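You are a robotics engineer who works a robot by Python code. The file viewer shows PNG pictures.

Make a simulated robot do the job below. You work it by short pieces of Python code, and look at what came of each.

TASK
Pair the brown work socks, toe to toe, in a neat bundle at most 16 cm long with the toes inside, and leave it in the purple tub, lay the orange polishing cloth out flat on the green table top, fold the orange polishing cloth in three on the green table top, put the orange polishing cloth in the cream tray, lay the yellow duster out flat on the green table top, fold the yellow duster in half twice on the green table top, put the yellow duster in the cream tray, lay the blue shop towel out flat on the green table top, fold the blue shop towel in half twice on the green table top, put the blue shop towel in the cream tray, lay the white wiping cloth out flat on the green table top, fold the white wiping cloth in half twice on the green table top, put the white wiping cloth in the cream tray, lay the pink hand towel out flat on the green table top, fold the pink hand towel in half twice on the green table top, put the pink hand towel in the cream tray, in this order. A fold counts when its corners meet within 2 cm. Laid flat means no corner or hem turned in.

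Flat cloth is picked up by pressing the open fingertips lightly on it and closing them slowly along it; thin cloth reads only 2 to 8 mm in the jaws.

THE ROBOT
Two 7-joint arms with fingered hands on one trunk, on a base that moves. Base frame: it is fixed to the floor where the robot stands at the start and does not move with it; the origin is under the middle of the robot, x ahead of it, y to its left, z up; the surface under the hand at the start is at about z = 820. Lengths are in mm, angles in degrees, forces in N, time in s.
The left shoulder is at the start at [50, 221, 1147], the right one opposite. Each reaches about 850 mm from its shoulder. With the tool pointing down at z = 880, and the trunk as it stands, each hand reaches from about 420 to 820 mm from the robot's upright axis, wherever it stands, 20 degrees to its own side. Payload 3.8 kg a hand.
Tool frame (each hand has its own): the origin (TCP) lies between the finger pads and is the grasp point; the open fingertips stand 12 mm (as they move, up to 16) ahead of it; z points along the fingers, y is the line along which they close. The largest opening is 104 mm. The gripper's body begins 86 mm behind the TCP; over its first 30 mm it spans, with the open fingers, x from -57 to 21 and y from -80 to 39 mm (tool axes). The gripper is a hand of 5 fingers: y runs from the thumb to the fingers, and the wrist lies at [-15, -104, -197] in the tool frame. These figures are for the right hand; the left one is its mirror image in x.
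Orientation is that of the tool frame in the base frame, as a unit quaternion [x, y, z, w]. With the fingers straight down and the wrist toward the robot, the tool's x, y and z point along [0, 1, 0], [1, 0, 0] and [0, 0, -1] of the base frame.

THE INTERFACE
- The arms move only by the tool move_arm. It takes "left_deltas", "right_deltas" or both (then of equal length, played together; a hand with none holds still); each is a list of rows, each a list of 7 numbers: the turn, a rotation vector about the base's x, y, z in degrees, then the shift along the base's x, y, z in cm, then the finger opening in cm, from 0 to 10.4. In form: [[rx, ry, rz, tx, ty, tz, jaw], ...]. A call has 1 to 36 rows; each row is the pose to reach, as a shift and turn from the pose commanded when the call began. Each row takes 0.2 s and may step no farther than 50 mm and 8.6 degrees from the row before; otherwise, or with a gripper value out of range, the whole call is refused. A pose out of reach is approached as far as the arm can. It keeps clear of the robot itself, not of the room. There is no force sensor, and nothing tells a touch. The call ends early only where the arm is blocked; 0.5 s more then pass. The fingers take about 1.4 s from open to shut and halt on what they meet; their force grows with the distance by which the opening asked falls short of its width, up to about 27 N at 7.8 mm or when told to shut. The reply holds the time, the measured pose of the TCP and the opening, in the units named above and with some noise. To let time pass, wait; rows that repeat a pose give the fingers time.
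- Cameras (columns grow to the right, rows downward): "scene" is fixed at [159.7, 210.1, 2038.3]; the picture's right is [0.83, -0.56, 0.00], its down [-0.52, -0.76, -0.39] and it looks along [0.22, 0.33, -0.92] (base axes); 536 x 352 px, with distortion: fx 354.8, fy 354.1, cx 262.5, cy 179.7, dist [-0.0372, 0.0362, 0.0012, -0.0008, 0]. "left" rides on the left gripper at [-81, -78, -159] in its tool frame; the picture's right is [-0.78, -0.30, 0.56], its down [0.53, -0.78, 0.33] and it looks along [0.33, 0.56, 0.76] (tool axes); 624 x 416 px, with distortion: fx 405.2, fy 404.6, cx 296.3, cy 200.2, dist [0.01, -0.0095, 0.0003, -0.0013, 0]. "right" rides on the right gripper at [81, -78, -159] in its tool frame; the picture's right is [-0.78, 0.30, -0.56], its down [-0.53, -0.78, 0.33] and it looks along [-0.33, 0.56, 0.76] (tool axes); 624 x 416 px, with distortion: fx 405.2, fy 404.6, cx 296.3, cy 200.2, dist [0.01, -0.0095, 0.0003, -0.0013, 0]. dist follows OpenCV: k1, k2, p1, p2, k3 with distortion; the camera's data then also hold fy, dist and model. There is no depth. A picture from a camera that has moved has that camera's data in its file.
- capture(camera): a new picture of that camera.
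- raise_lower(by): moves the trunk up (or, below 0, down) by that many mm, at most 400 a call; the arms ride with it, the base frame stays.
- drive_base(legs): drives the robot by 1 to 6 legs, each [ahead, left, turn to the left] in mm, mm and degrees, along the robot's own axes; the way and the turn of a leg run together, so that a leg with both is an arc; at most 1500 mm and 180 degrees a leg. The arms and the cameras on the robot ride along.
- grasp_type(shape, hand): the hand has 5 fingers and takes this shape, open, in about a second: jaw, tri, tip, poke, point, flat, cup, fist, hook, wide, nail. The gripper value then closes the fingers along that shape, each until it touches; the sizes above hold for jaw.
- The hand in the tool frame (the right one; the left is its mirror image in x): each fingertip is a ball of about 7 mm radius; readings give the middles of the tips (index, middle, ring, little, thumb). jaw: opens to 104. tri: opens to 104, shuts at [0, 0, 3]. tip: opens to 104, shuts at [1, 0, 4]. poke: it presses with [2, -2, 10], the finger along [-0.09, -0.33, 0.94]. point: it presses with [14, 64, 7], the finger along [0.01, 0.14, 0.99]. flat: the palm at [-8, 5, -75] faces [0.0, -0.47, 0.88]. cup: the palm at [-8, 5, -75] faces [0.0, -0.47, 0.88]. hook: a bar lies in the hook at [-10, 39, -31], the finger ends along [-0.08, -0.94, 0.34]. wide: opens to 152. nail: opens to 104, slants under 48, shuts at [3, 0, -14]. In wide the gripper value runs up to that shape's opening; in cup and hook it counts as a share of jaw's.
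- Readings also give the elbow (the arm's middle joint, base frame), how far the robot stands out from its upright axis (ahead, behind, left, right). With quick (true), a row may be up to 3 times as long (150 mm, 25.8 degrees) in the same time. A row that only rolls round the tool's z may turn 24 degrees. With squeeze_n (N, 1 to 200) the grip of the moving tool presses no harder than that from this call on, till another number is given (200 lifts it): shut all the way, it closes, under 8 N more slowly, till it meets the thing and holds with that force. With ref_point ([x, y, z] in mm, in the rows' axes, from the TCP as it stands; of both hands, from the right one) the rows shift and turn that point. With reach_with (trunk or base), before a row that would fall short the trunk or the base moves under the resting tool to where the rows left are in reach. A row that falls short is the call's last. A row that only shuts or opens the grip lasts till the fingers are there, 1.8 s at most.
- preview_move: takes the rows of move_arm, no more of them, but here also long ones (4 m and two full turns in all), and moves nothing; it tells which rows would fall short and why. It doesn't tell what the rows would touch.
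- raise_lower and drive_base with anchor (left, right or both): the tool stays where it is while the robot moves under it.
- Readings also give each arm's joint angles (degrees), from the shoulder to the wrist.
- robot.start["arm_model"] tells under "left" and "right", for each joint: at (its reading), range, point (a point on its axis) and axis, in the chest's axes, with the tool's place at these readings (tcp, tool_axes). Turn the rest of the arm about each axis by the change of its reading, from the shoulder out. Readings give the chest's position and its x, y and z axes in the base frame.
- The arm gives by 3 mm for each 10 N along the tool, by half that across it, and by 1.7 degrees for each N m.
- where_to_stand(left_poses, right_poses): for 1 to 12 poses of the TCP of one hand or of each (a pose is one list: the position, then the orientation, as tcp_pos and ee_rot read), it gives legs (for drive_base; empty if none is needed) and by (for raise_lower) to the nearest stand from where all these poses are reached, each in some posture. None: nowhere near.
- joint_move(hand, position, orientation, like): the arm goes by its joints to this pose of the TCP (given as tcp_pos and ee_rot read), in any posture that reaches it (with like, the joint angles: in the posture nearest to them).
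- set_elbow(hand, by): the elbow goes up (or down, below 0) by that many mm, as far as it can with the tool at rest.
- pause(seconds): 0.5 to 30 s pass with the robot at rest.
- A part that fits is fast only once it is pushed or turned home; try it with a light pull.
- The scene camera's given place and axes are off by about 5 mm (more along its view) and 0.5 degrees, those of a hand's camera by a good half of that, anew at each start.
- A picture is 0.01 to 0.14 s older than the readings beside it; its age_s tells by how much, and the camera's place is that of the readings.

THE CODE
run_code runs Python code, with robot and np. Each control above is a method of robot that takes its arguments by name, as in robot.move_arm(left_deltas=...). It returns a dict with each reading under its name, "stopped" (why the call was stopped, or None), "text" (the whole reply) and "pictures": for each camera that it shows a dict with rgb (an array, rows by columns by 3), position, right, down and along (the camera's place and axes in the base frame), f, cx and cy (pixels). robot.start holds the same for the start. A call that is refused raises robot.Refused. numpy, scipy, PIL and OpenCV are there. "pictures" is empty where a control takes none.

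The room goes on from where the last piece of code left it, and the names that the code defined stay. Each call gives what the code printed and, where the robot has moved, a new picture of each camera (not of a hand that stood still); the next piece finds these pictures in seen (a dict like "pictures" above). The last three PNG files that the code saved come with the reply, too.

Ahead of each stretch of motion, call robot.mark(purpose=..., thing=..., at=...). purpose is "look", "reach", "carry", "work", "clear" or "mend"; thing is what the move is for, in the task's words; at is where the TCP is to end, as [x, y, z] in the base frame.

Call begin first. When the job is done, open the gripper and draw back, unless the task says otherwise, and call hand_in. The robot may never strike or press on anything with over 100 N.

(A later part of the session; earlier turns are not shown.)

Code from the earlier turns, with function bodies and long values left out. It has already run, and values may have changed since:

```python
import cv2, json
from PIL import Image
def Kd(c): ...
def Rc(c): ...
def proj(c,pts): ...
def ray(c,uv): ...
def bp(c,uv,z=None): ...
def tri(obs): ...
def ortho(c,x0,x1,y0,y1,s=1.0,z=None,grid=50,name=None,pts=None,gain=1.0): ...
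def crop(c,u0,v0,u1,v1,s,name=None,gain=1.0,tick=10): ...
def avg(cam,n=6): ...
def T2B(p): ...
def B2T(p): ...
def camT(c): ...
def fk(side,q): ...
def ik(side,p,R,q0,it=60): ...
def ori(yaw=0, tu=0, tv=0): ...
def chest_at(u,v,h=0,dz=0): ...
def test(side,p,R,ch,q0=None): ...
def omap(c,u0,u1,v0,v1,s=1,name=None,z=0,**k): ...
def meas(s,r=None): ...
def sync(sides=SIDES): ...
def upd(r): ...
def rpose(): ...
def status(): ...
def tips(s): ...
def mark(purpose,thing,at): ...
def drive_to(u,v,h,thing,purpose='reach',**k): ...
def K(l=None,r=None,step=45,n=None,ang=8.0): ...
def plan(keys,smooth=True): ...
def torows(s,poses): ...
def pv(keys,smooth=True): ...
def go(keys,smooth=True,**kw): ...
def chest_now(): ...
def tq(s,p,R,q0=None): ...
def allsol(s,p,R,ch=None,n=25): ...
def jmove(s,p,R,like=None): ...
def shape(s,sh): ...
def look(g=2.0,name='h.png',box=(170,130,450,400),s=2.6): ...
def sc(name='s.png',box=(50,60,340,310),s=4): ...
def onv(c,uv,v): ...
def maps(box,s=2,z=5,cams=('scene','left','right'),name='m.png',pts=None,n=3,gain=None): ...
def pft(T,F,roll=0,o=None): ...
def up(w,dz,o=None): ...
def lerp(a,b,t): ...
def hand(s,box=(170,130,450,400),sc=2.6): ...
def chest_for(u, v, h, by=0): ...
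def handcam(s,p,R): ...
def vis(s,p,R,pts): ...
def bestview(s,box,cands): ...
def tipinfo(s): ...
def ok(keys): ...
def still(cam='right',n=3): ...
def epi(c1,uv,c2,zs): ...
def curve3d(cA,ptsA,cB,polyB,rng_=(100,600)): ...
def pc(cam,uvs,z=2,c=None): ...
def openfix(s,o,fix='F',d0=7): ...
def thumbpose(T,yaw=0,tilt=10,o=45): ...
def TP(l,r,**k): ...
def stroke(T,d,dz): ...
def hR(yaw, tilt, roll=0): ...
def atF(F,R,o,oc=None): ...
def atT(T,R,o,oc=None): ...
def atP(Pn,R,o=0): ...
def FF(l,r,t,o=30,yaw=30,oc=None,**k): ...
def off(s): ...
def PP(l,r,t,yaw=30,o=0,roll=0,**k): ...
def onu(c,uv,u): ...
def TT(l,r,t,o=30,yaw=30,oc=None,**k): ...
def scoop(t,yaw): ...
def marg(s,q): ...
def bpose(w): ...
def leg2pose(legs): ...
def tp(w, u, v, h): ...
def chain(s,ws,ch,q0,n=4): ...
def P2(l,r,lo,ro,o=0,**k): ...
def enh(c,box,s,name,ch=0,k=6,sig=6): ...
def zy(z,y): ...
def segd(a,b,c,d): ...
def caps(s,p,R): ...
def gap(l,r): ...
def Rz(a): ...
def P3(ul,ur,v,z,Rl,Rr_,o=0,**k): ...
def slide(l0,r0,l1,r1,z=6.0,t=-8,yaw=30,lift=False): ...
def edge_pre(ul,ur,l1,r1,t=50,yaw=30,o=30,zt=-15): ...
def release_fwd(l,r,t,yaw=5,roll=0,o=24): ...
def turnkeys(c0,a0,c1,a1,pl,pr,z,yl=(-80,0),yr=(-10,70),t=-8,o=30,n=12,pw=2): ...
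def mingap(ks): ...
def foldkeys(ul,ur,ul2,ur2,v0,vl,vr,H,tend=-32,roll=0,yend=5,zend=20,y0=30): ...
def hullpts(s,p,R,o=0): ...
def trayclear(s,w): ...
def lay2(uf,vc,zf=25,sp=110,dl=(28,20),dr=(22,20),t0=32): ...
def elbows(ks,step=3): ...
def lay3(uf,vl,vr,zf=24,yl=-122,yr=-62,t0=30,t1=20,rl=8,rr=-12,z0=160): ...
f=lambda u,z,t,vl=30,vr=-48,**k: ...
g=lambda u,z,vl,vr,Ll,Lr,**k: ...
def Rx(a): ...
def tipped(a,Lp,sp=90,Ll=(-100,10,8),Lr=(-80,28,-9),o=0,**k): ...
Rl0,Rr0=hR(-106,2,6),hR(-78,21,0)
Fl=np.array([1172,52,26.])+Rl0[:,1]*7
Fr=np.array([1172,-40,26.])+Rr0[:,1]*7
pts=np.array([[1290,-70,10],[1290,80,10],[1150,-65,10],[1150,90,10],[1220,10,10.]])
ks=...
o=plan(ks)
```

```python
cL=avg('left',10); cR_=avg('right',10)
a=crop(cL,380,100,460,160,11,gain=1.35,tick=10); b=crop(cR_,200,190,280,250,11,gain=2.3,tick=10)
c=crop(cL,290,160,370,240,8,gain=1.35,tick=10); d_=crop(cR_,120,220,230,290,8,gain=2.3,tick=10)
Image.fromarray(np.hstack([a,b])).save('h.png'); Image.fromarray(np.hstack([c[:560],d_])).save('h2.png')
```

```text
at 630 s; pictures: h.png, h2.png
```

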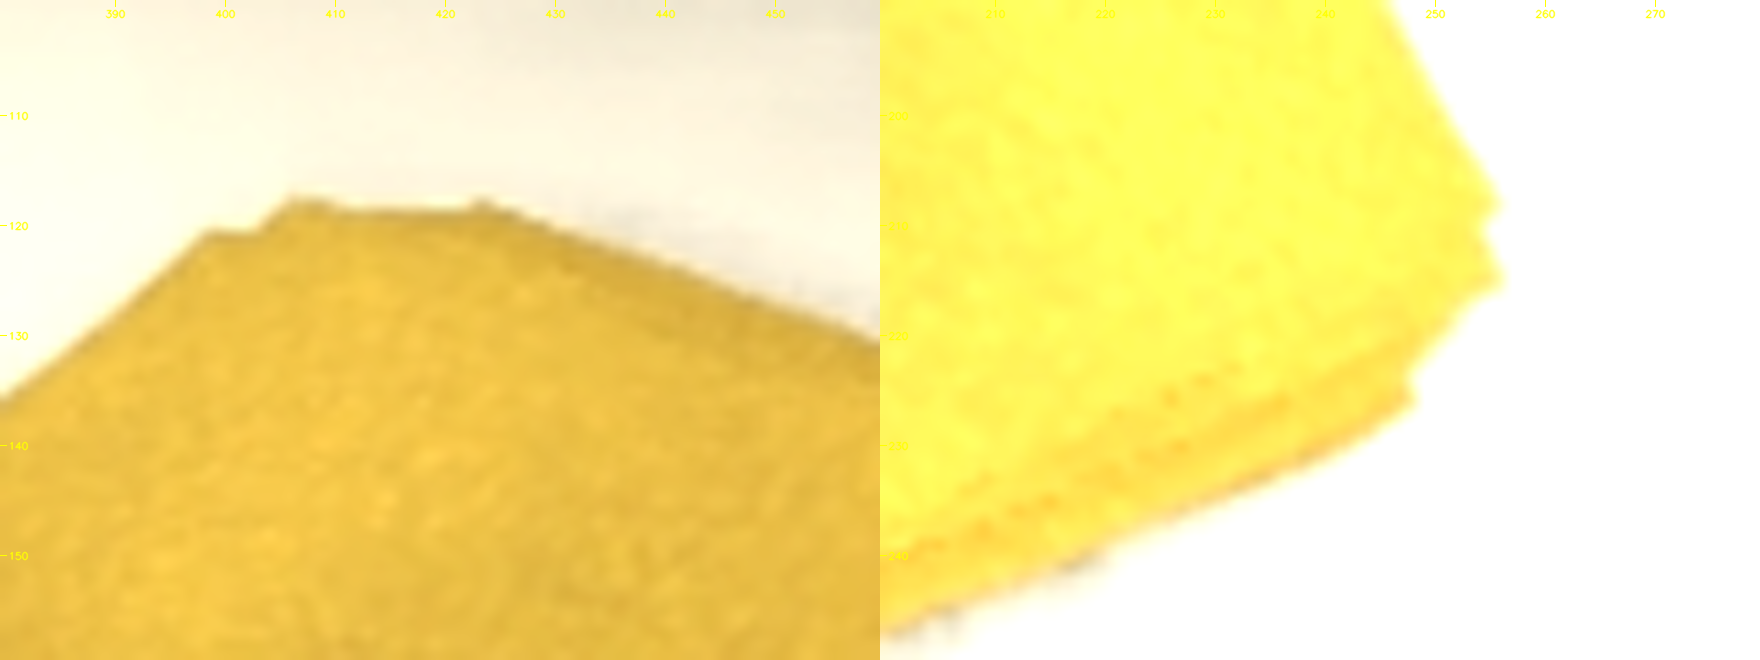

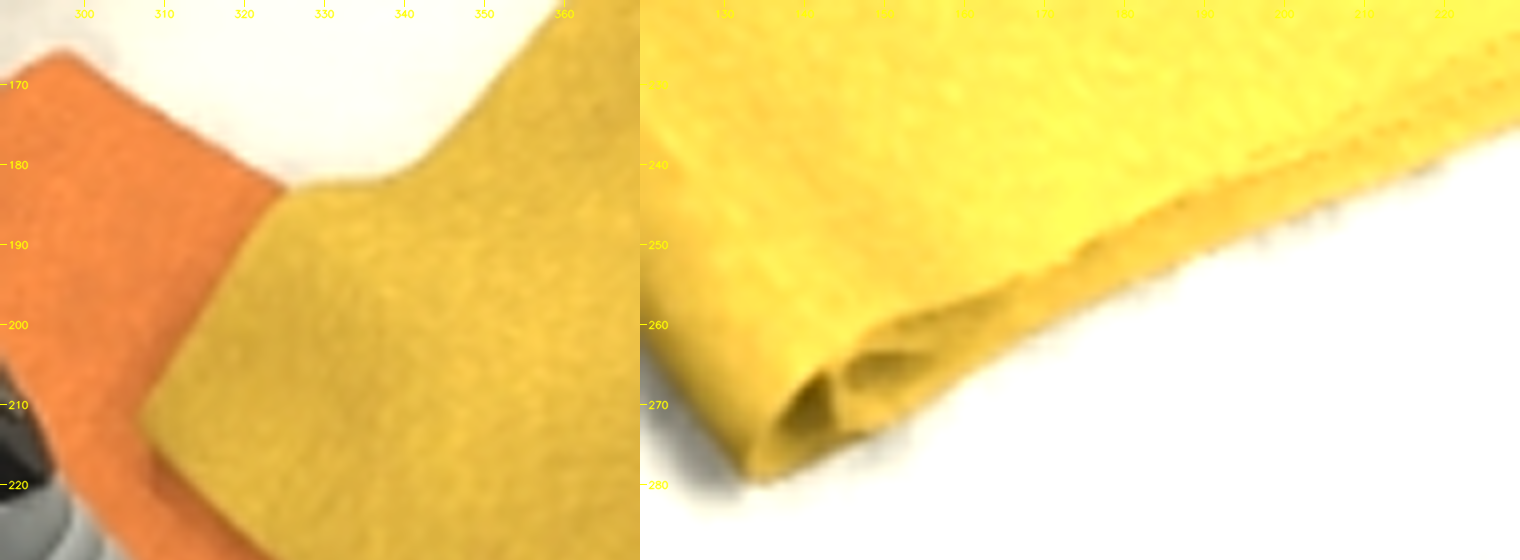

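```python
Pc=[]
for a,b in [((398.3,120.5),(256,208.3)),((406.3,117.5),(256.3,215.3)),((423,117.8),(248,226.2))]:
    p,e=tri([(camT(cL),[a]),(camT(cR_),[b])]); Pc.append(p); print(p.round(1),e)
print(np.linalg.norm(Pc[0]-Pc[2]),np.linalg.norm(Pc[0]-Pc[1]),np.linalg.norm(Pc[1]-Pc[2]))
def stretch(c,box,s,lo,hi,ch=0):
    im=c['rgb'][box[1]:box[3],box[0]:box[2],ch].astype(float)
    im=np.clip((im-lo)/(hi-lo)*255,0,255).astype(np.uint8); return cv2.resize(im,None,fx=s,fy=s,interpolation=cv2.INTER_CUBIC)
print(cR_['rgb'][205,230],cR_['rgb'][228,232],cL['rgb'][135,410])
a=stretch(cL,(380,100,460,160),11,140,200); b=stretch(cR_,(200,190,280,250),11,100,140)
Image.fromarray(np.hstack([a,b])).save('h.png')
```

```text
[1284.9  -54.2    7.5] [0.8, 0.8]
[1279.1  -60.1    7.2] [0.9, 0.9]
[1261.1  -64.6    6.9] [0.7, 0.7]
26.007399274592977 8.318019750851706 18.56881663351028
[139 114  43] [119  96  34] [179 145  53]
at 630 s; pictures: h.png
```

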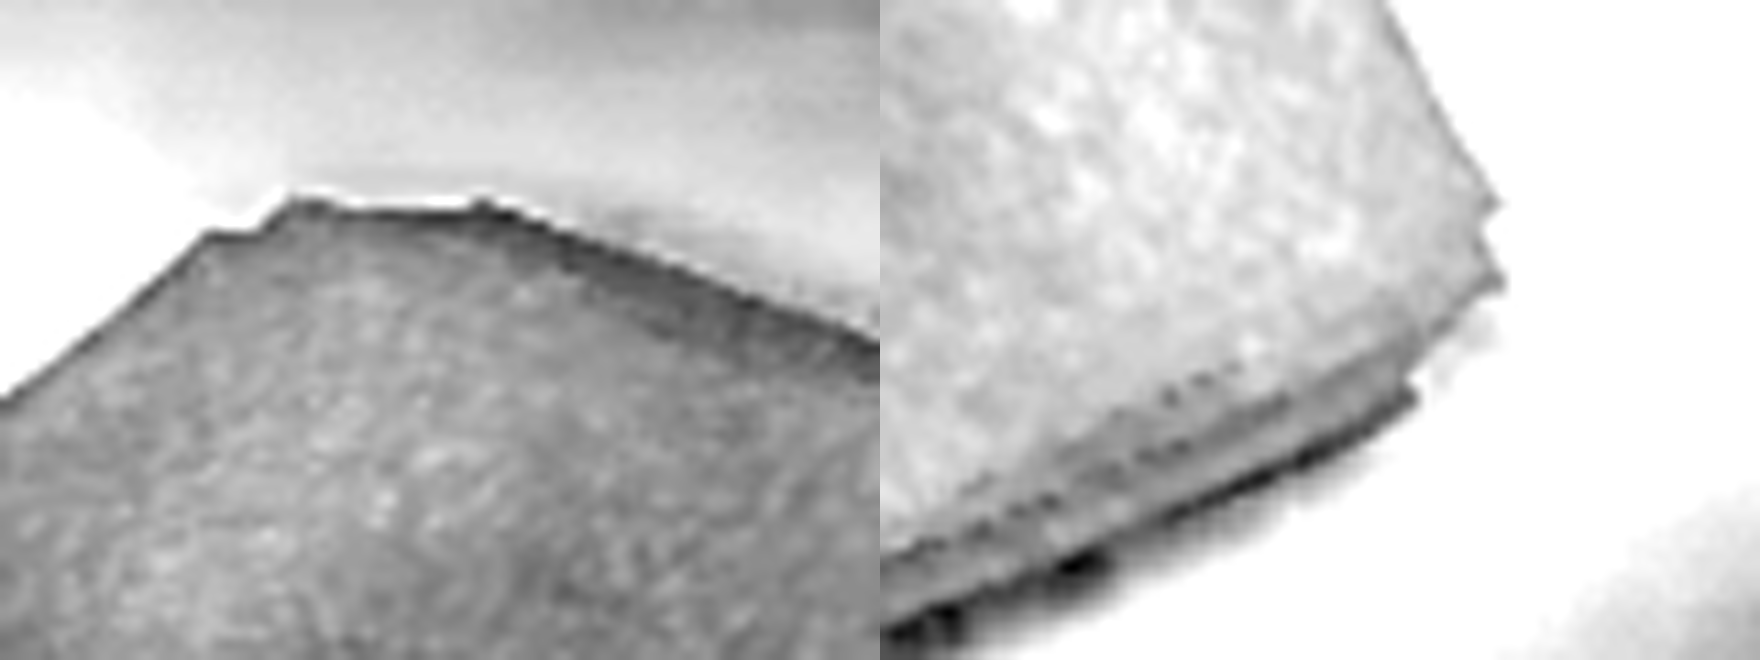

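```python
a=crop(cL,380,130,560,310,5,gain=1.3,tick=10); b=crop(cR_,0,85,180,290,4.39,gain=1.7,tick=10)
Image.fromarray(np.hstack([a,b[:900]])).save('h.png')
print(tri([(camT(cL),[(520.5,269)]),(camT(cR_),[(7,198)])]))
print(tri([(camT(cL),[(544.5,157.5)]),(camT(cR_),[(134,280)])]))
print(epi(cR_,(149,260.5),cL,np.arange(8,26,3)))
print(epi(cR_,(36,97),cL,np.arange(8,36,4)))
print(epi(cR_,(143,266),cL,np.arange(8,26,3)))
```

```text
(array([1103.96394592,   31.33391633,    9.56573656]), [0.7, 0.7])
(array([1137.28086073,  -53.66206548,   10.22882912]), [0.9, 0.9])
[[1158.   -47.     8.   511.8  158.2]
 [1156.   -47.    11.   514.   155.9]
 [1154.   -48.    14.   516.2  153.5]
 [1152.   -48.    17.   518.4  151.1]
 [1150.   -49.    20.   520.7  148.6]
 [1148.   -50.    23.   523.1  146.1]]
[[1166.   105.     8.   381.2  306.1]
 [1163.   102.    12.   384.4  302.7]
 [1160.    99.    16.   387.6  299.2]
 [1158.    96.    20.   391.   295.5]
 [1155.    93.    24.   394.4  291.8]
 [1152.    90.    28.   398.   287.9]
 [1149.    86.    32.   401.7  283.9]]
[[1151.   -48.     8.   520.8  159.2]
 [1149.   -49.    11.   523.   156.9]
 [1147.   -49.    14.   525.2  154.4]
 [1146.   -50.    17.   527.5  152. ]
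 [1144.   -50.    20.   529.8  149.5]
 [1142.   -51.    23.   532.2  146.9]]
at 630 s; pictures: h.png
```

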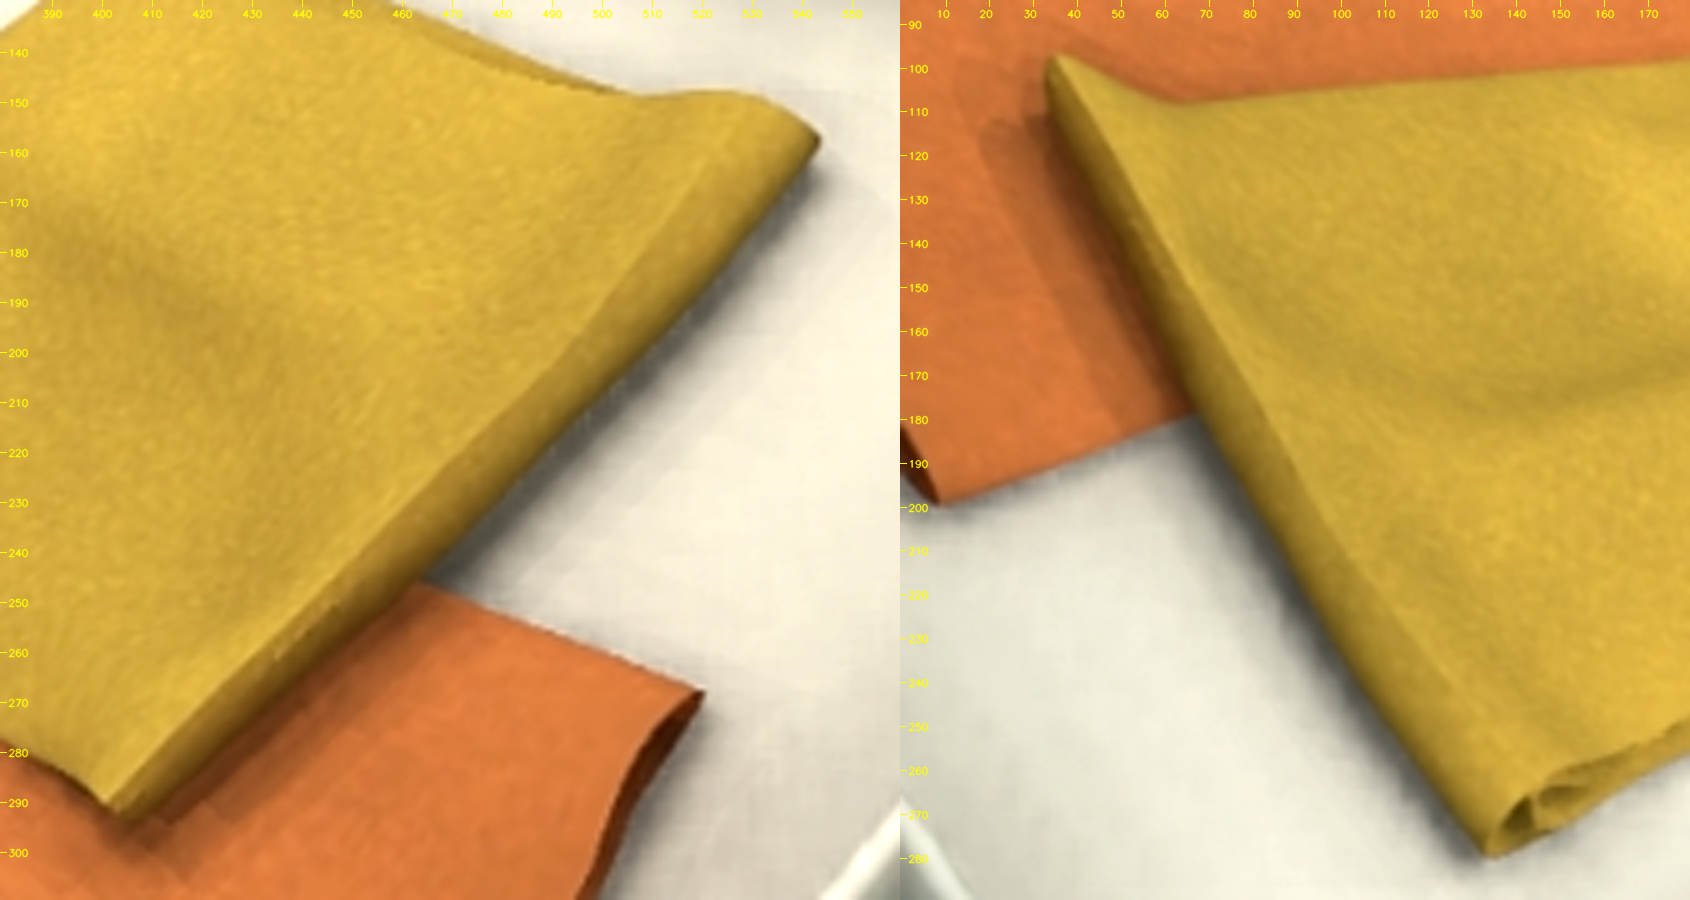

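```python
Rl1,Rr1=hR(-122,2,10),hR(-66,4,0)
h_=lambda l,r,**k:K(l=atP(l,Rl1,4),r=atP(r,Rr1,4),**k)
ks=[h_((1165,66,70),(1160,-40,70),step=28),h_((1164,60,34),(1157,-33,28),step=16),h_((1164,60,23.5),(1157,-33,17.8),step=5.5),h_((1164,60,23.5),(1157,-33,17.8),n=1),h_((1152,58,23.5),(1139,-36,17.8),step=6),h_((1152,58,23.5),(1139,-36,17.8),n=1)]
o=plan(ks); print(len(o['left']),mingap(ks),elbows(ks),[(trayclear('left',a)[0],trayclear('right',b)[0]) for a,b in zip(o['left'],o['right'])],ok(ks))
print(vis('left',*o['left'][-1][:2],np.array(Pc)),vis('right',*o['right'][-1][:2],np.array(Pc)))
```

```text
15 ((16, 'cam', 'cam'), 6) {'left': [257, 246, 228, 222, 217, 215], 'right': [260, 262, 241, 234, 228, 227]} [(46, 34), (54, 38), (55, 49), (50, 44), (47, 36), (46, 31), (45, 31), (39, 31), (36, 31), (36, 31), (37, 30), (37, 28), (37, 23), (38, 20), (38, 20)] True
[ True  True  True] [False False False]
at 630 s; pictures: scene
```

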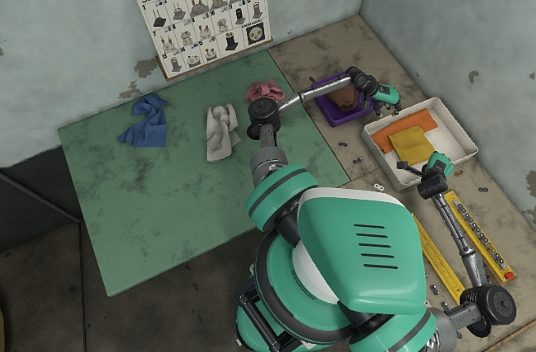

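```python
mark('mend','yellow duster',(1139,-36,18)); go(ks); tipinfo('left'); tipinfo('right')
cL=avg('left',6); omap(cL,1200,1320,-100,20,6,'m.png',z=7,gain=1.3); look(g=1.4,box=(0,0,624,416),s=1.5)
```

```text
left open 3.3 err [ 0.1 -0.2  0.4] tool [[-0.9, 9.0, 3.5], [-0.8, -10.0, 2.7]] F,T [[1159.3, 52.3, 24.2], [1143.3, 62.5, 24.3]]
right open 3.6 err [ 1.1 -0.9  0.8] tool [[1.1, 7.8, 3.7], [-0.5, -9.9, 4.5]] F,T [[1146.8, -32.7, 18.8], [1131.4, -41.3, 16.8]]
at 634 s; pictures: scene, right, left, m.png, h.png
```

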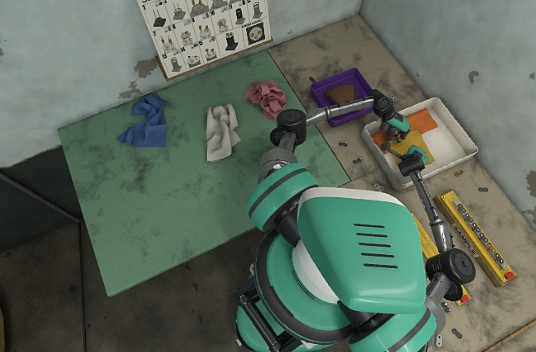

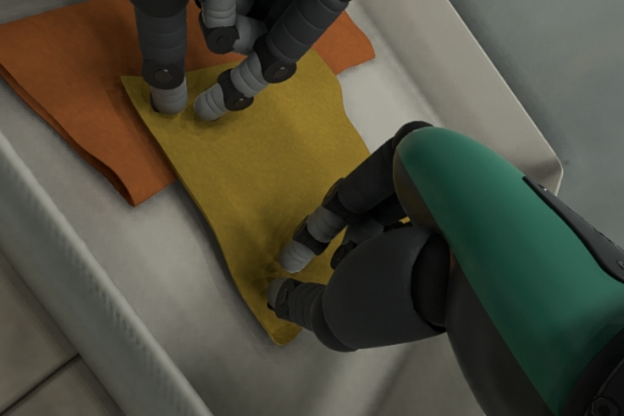

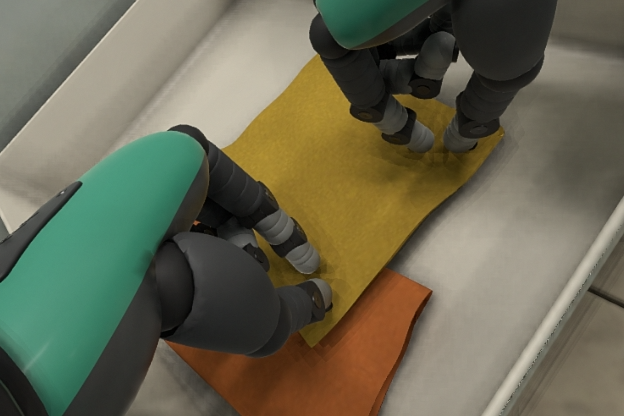

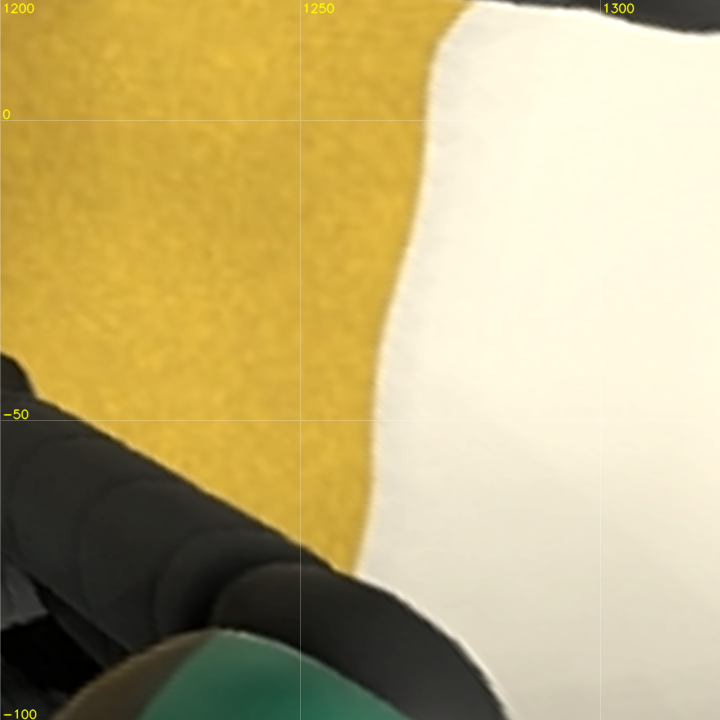

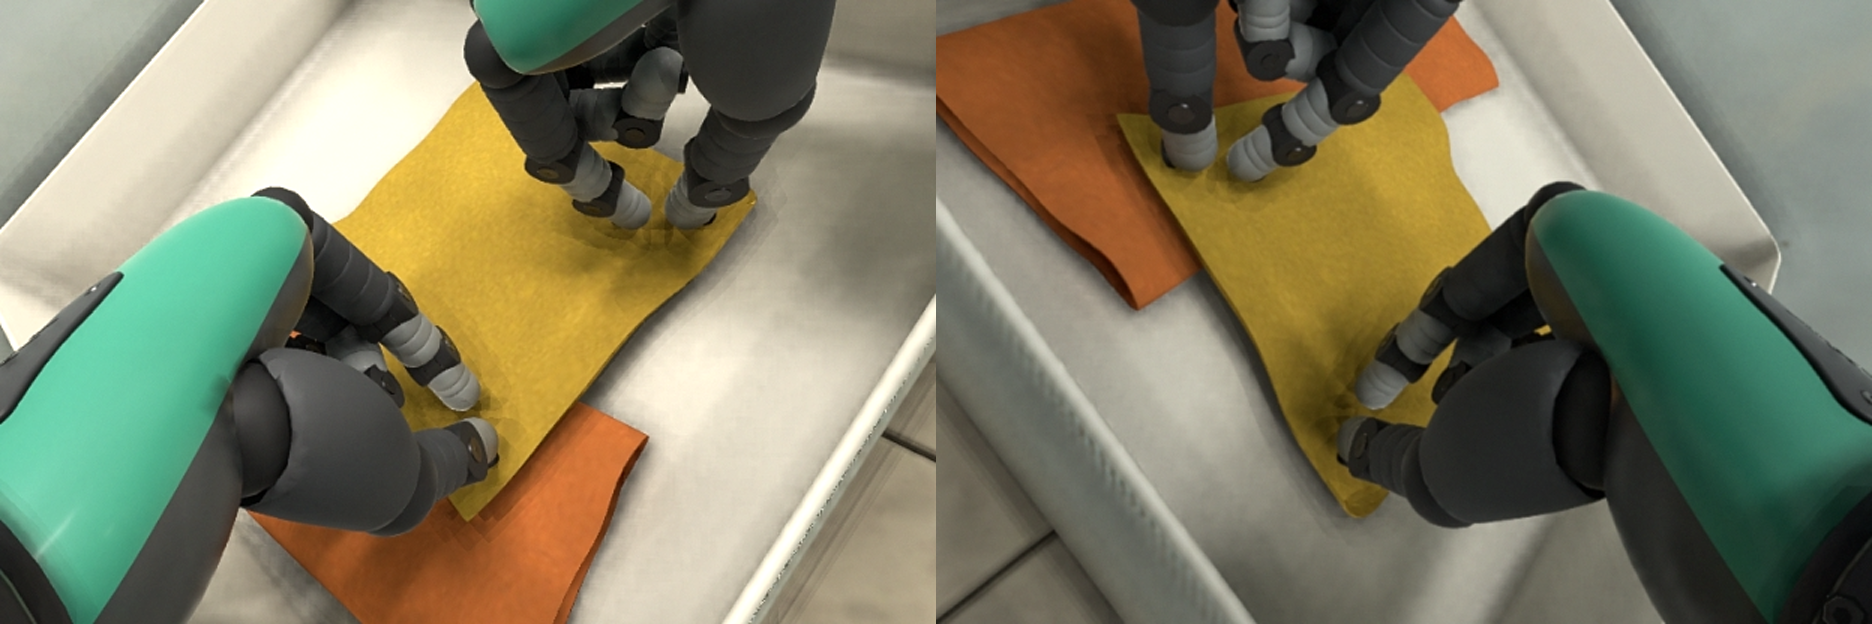

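```python
ks=[h_((1153,58,40),(1141,-36,36),step=9),K(l=atF((1150,115,135),hR(-118,14,6),30),r=atF((1150,-100,135),hR(-62,16,0),30),step=30)]
o=plan(ks); print(mingap(ks),min(min(trayclear('left',a)[0],trayclear('right',b)[0]) for a,b in zip(o['left'],o['right'])))
mark('clear','yellow duster',(1150,-100,135)); go(ks)
cs=maps((1100,1320,-120,120),s=2.8,z=8,n=6,gain={'left':1.3,'right':1.6}); cL=cs['left']; cR_=cs['right']
a=crop(cL,390,85,490,160,9,gain=1.35,tick=10); b=crop(cR_,190,195,290,270,9,gain=1.7,tick=10)
Image.fromarray(np.hstack([a,b])).save('h.png')
```

```text
((18, 'cam', 'cam'), 1) 21
at 636 s; pictures: scene, right, left, m.png, h.png
```

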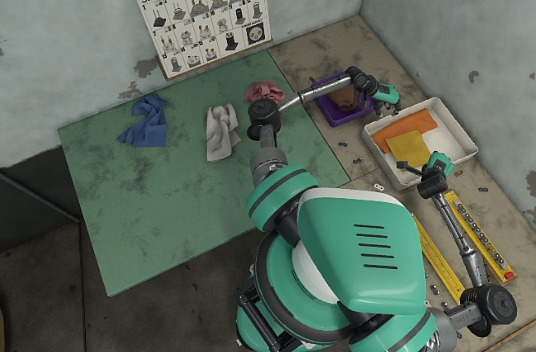

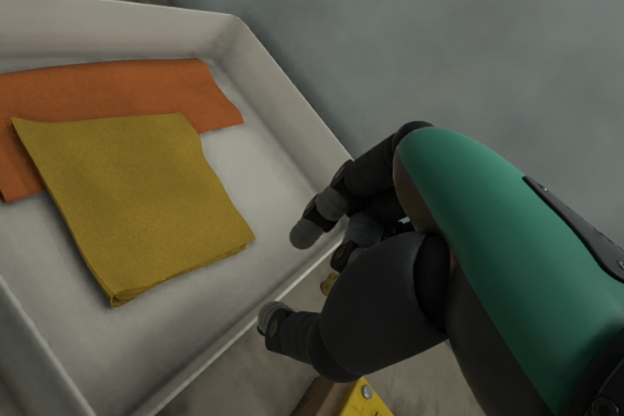

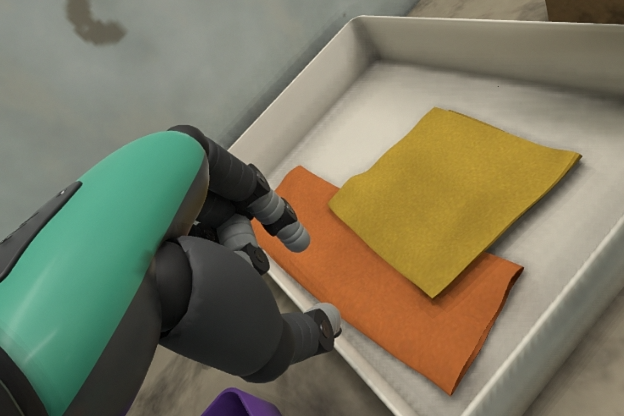

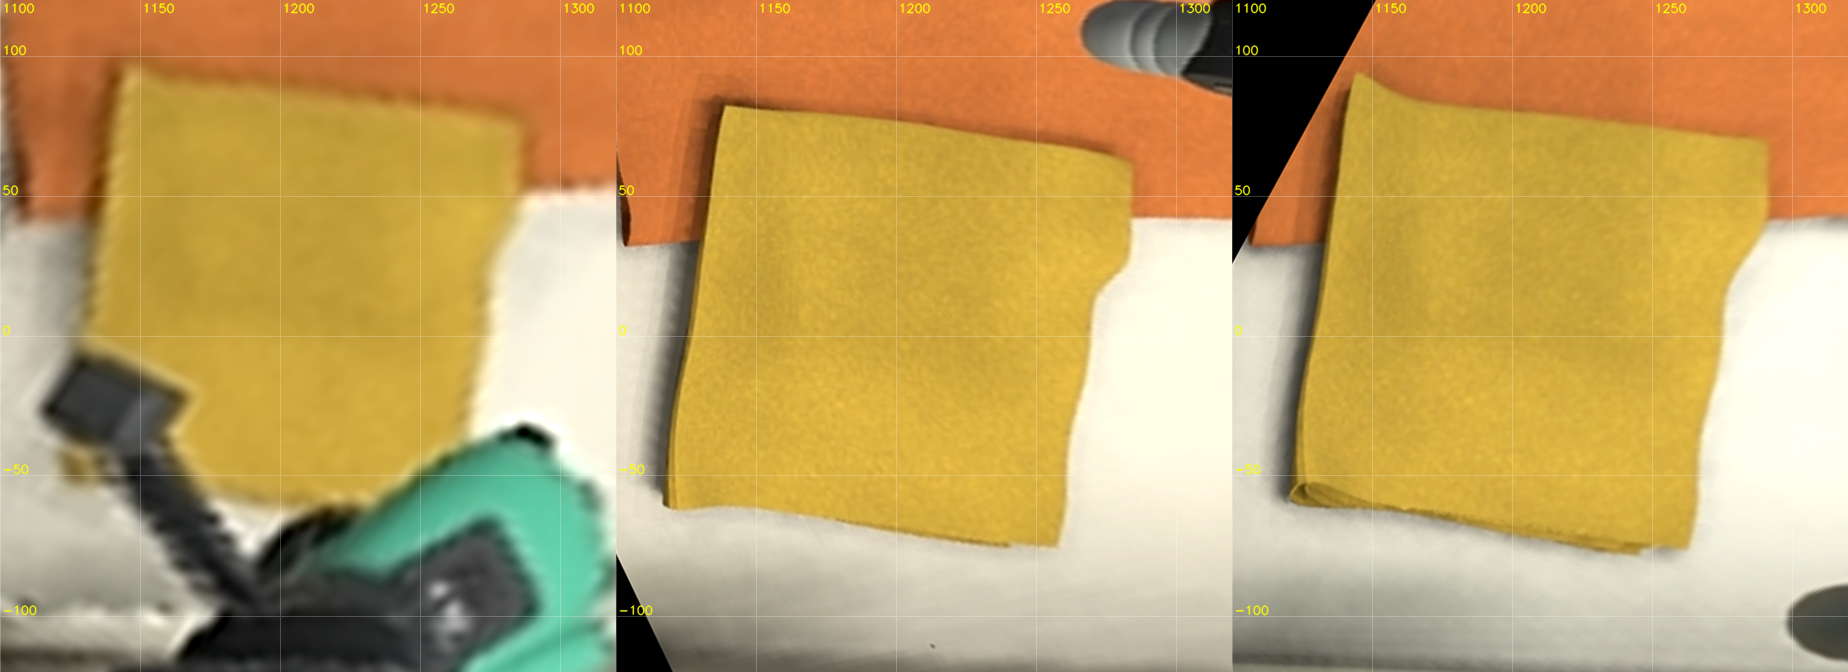

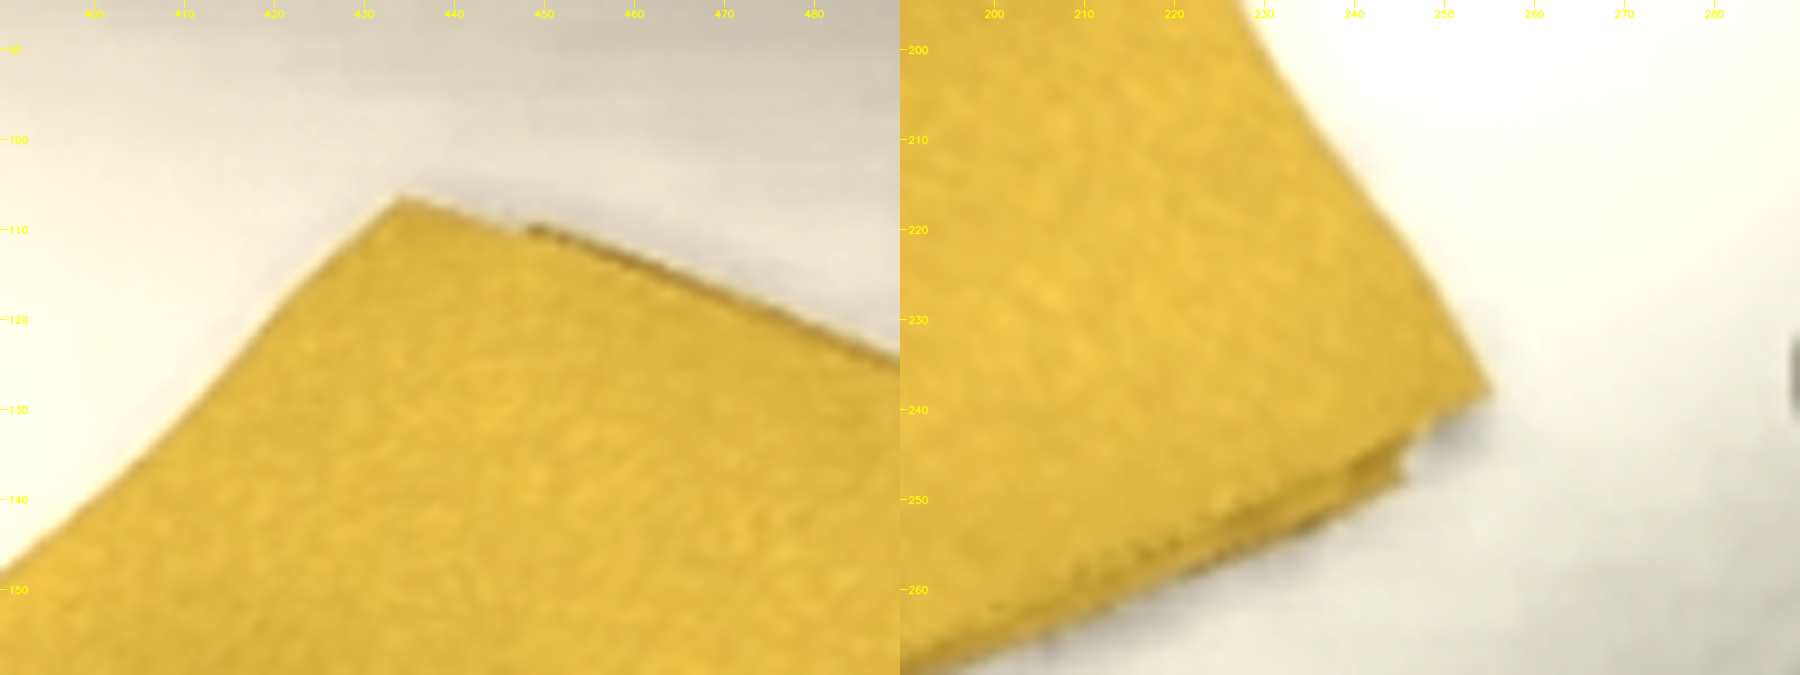

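```python
cL=avg('left',14); cR_=avg('right',14)
P1,e1=tri([(camT(cL),[(434,106.3)]),(camT(cR_),[(255.5,238.5)])]); P4,e4=tri([(camT(cL),[(448,109.6)]),(camT(cR_),[(246,248)])])
print(P1.round(1),e1,P4.round(1),e4,np.linalg.norm(P1-P4))
a=stretch(cR_,(205,225,265,265),15,85,150); b=stretch(cL,(420,95,480,135),15,130,215)
Image.fromarray(np.hstack([a,b])).save('h.png'); crop(cR_,100,230,270,320,9,'h2.png',gain=1.8,tick=10);
```

```text
[1260.   -76.5    8. ] [1.7, 1.7] [1245.9  -78.2    5.1] [1.7, 1.7] 14.529820616854943
at 636 s; pictures: h.png, h2.png
```

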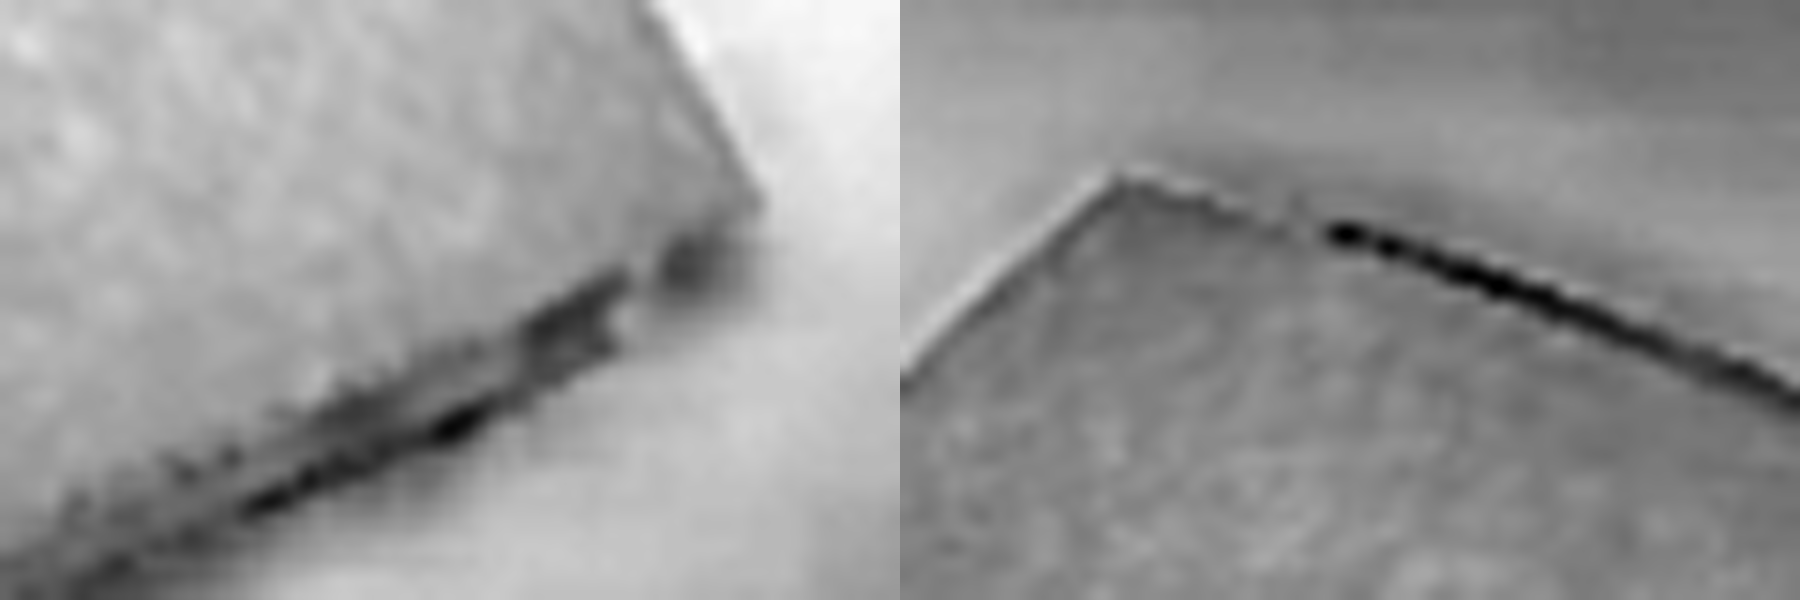

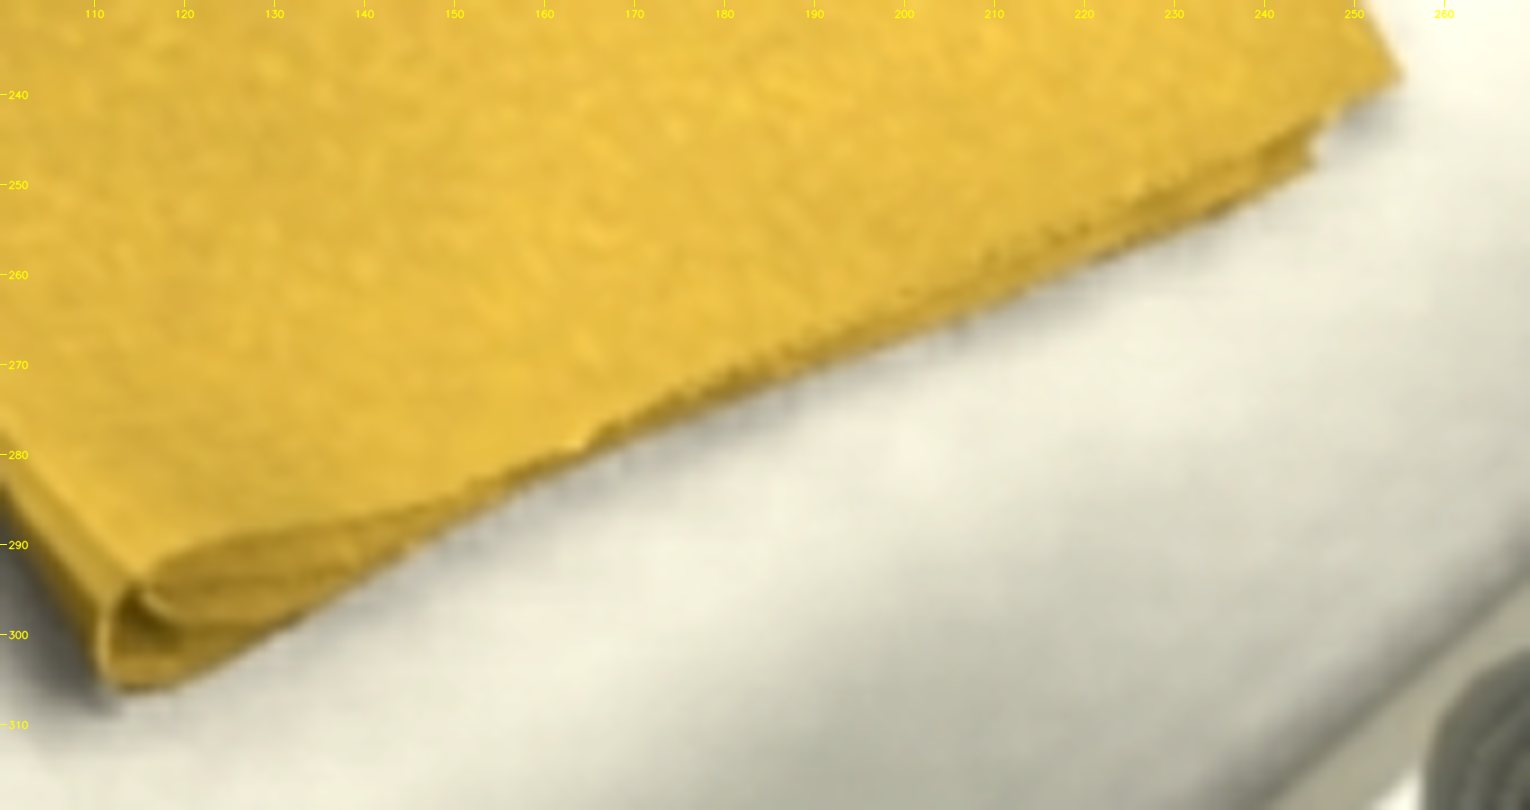

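```python
print(epi(cR_,(119,291.5),cL,np.arange(8,26,3)))
print(epi(cR_,(111,303),cL,np.arange(4,16,3)))
print(epi(cR_,(12,117),cL,np.arange(12,36,4)))
a=crop(cL,420,130,600,310,5,gain=1.3,tick=10); b=crop(cR_,0,105,180,310,4.39,gain=1.7,tick=10)
Image.fromarray(np.hstack([a,b[:900]])).save('h.png')
```

```text
[[1130.   -53.     8.   556.2  158.9]
 [1128.   -53.    11.   558.4  156.4]
 [1127.   -53.    14.   560.6  153.8]
 [1125.   -54.    17.   562.9  151.2]
 [1123.   -54.    20.   565.3  148.5]
 [1122.   -55.    23.   567.7  145.8]]
[[1123.   -56.     4.   568.9  161.7]
 [1122.   -56.     7.   571.1  159.2]
 [1120.   -56.    10.   573.3  156.7]
 [1119.   -57.    13.   575.6  154.1]]
[[1143.    91.    12.   418.5  302.1]
 [1140.    88.    16.   421.8  298.3]
 [1138.    85.    20.   425.2  294.5]
 [1135.    82.    24.   428.7  290.5]
 [1133.    79.    28.   432.3  286.5]
 [1130.    76.    32.   436.   282.2]]
at 636 s; pictures: h.png
```

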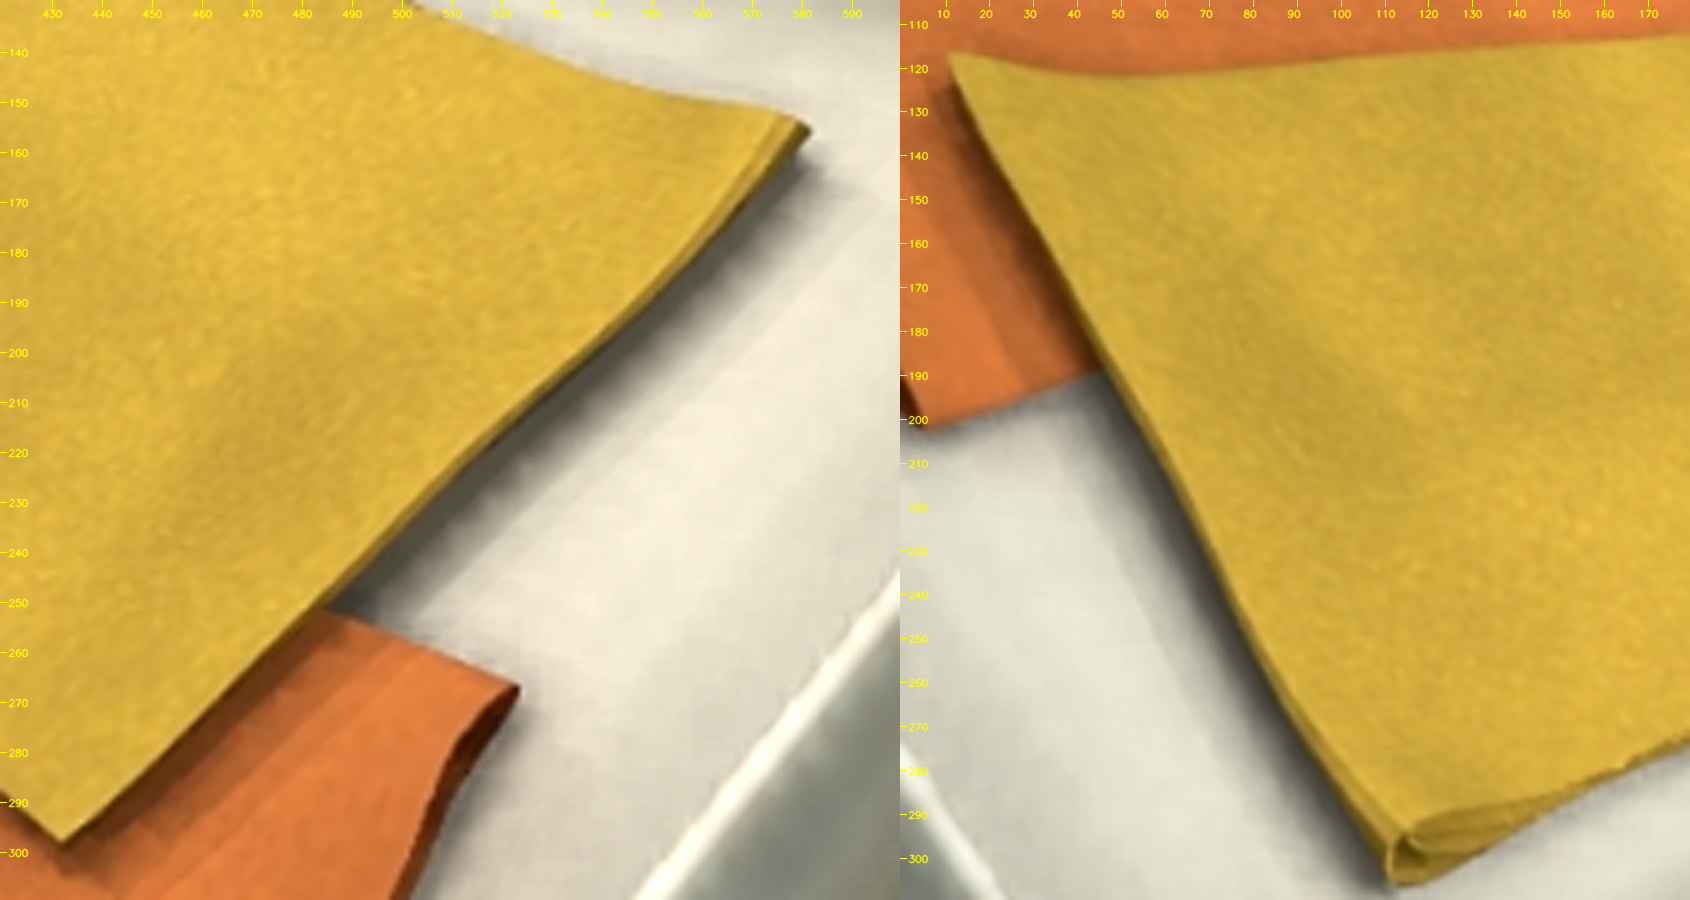

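```python
Rl1,Rr1=hR(-122,0,10),hR(-66,0,0)
ks=[h_((1155,64,70),(1145,-40,70),step=28),h_((1153,60,35),(1140,-33,31),step=16),h_((1153,60,24.5),(1140,-33,20.0),step=5.5),h_((1153,60,24.5),(1140,-33,20.0),n=1),h_((1141,60,24.5),(1126,-33,20.0),step=5),h_((1140,60,42),(1126,-33,38),step=9),K(l=atF((1150,115,135),hR(-118,14,6),30),r=atF((1150,-100,135),hR(-62,16,0),30),step=30)]
o=plan(ks); cl=min(min(trayclear('left',a)[0],trayclear('right',b)[0]) for a,b in zip(o['left'],o['right'])); print(mingap(ks),cl)
assert cl>=10 and mingap(ks)[0][0]>8 and ok(ks)
mark('mend','yellow duster',(1126,-33,20)); go(ks)
cs=maps((1080,1300,-120,120),s=2.8,z=8,n=8,gain={'left':1.3,'right':1.6}); cL=cs['left']; cR_=cs['right']
a=crop(cL,400,85,500,160,9,gain=1.35,tick=10); b=crop(cR_,185,205,285,280,9,gain=1.7,tick=10)
Image.fromarray(np.hstack([a,b])).save('h.png')
```

```text
((8, 'cam', 'cam'), 6) 11
Traceback (most recent call last):
  File "code231", line 4, in <module>
    assert cl>=10 and mingap(ks)[0][0]>8 and ok(ks)
           ^^^^^^^^^^^^^^^^^^^^^^^^^^^^^^^^^^^^^^^^
AssertionError
at 636 s; pictures: none, as the robot has not moved
```

```python
Rl1,Rr1=hR(-124,0,13),hR(-66,0,0)
ks=[h_((1155,66,70),(1145,-40,70),step=28),h_((1153,62,35),(1140,-33,31),step=16),h_((1153,62,24.5),(1140,-33,20.0),step=5.5),h_((1153,62,24.5),(1140,-33,20.0),n=1),h_((1141,62,24.5),(1126,-33,20.0),step=5),h_((1140,62,42),(1126,-33,38),step=9),K(l=atF((1150,115,135),hR(-118,14,6),30),r=atF((1150,-100,135),hR(-62,16,0),30),step=30)]
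o=plan(ks); cl=min(min(trayclear('left',a)[0],trayclear('right',b)[0]) for a,b in zip(o['left'],o['right'])); print(mingap(ks),cl)
assert cl>=10 and mingap(ks)[0][0]>8 and ok(ks)
mark('mend','yellow duster',(1126,-33,20)); go(ks)
cs=maps((1080,1300,-120,120),s=2.8,z=8,n=8,gain={'left':1.3,'right':1.6}); cL=cs['left']; cR_=cs['right']
a=crop(cL,400,85,500,160,9,gain=1.35,tick=10); b=crop(cR_,185,205,285,280,9,gain=1.7,tick=10)
Image.fromarray(np.hstack([a,b])).save('h.png')
```

```text
((22, 'cam', 'cam'), 6) 11
at 640 s; pictures: scene, left, m.png, h.png
```

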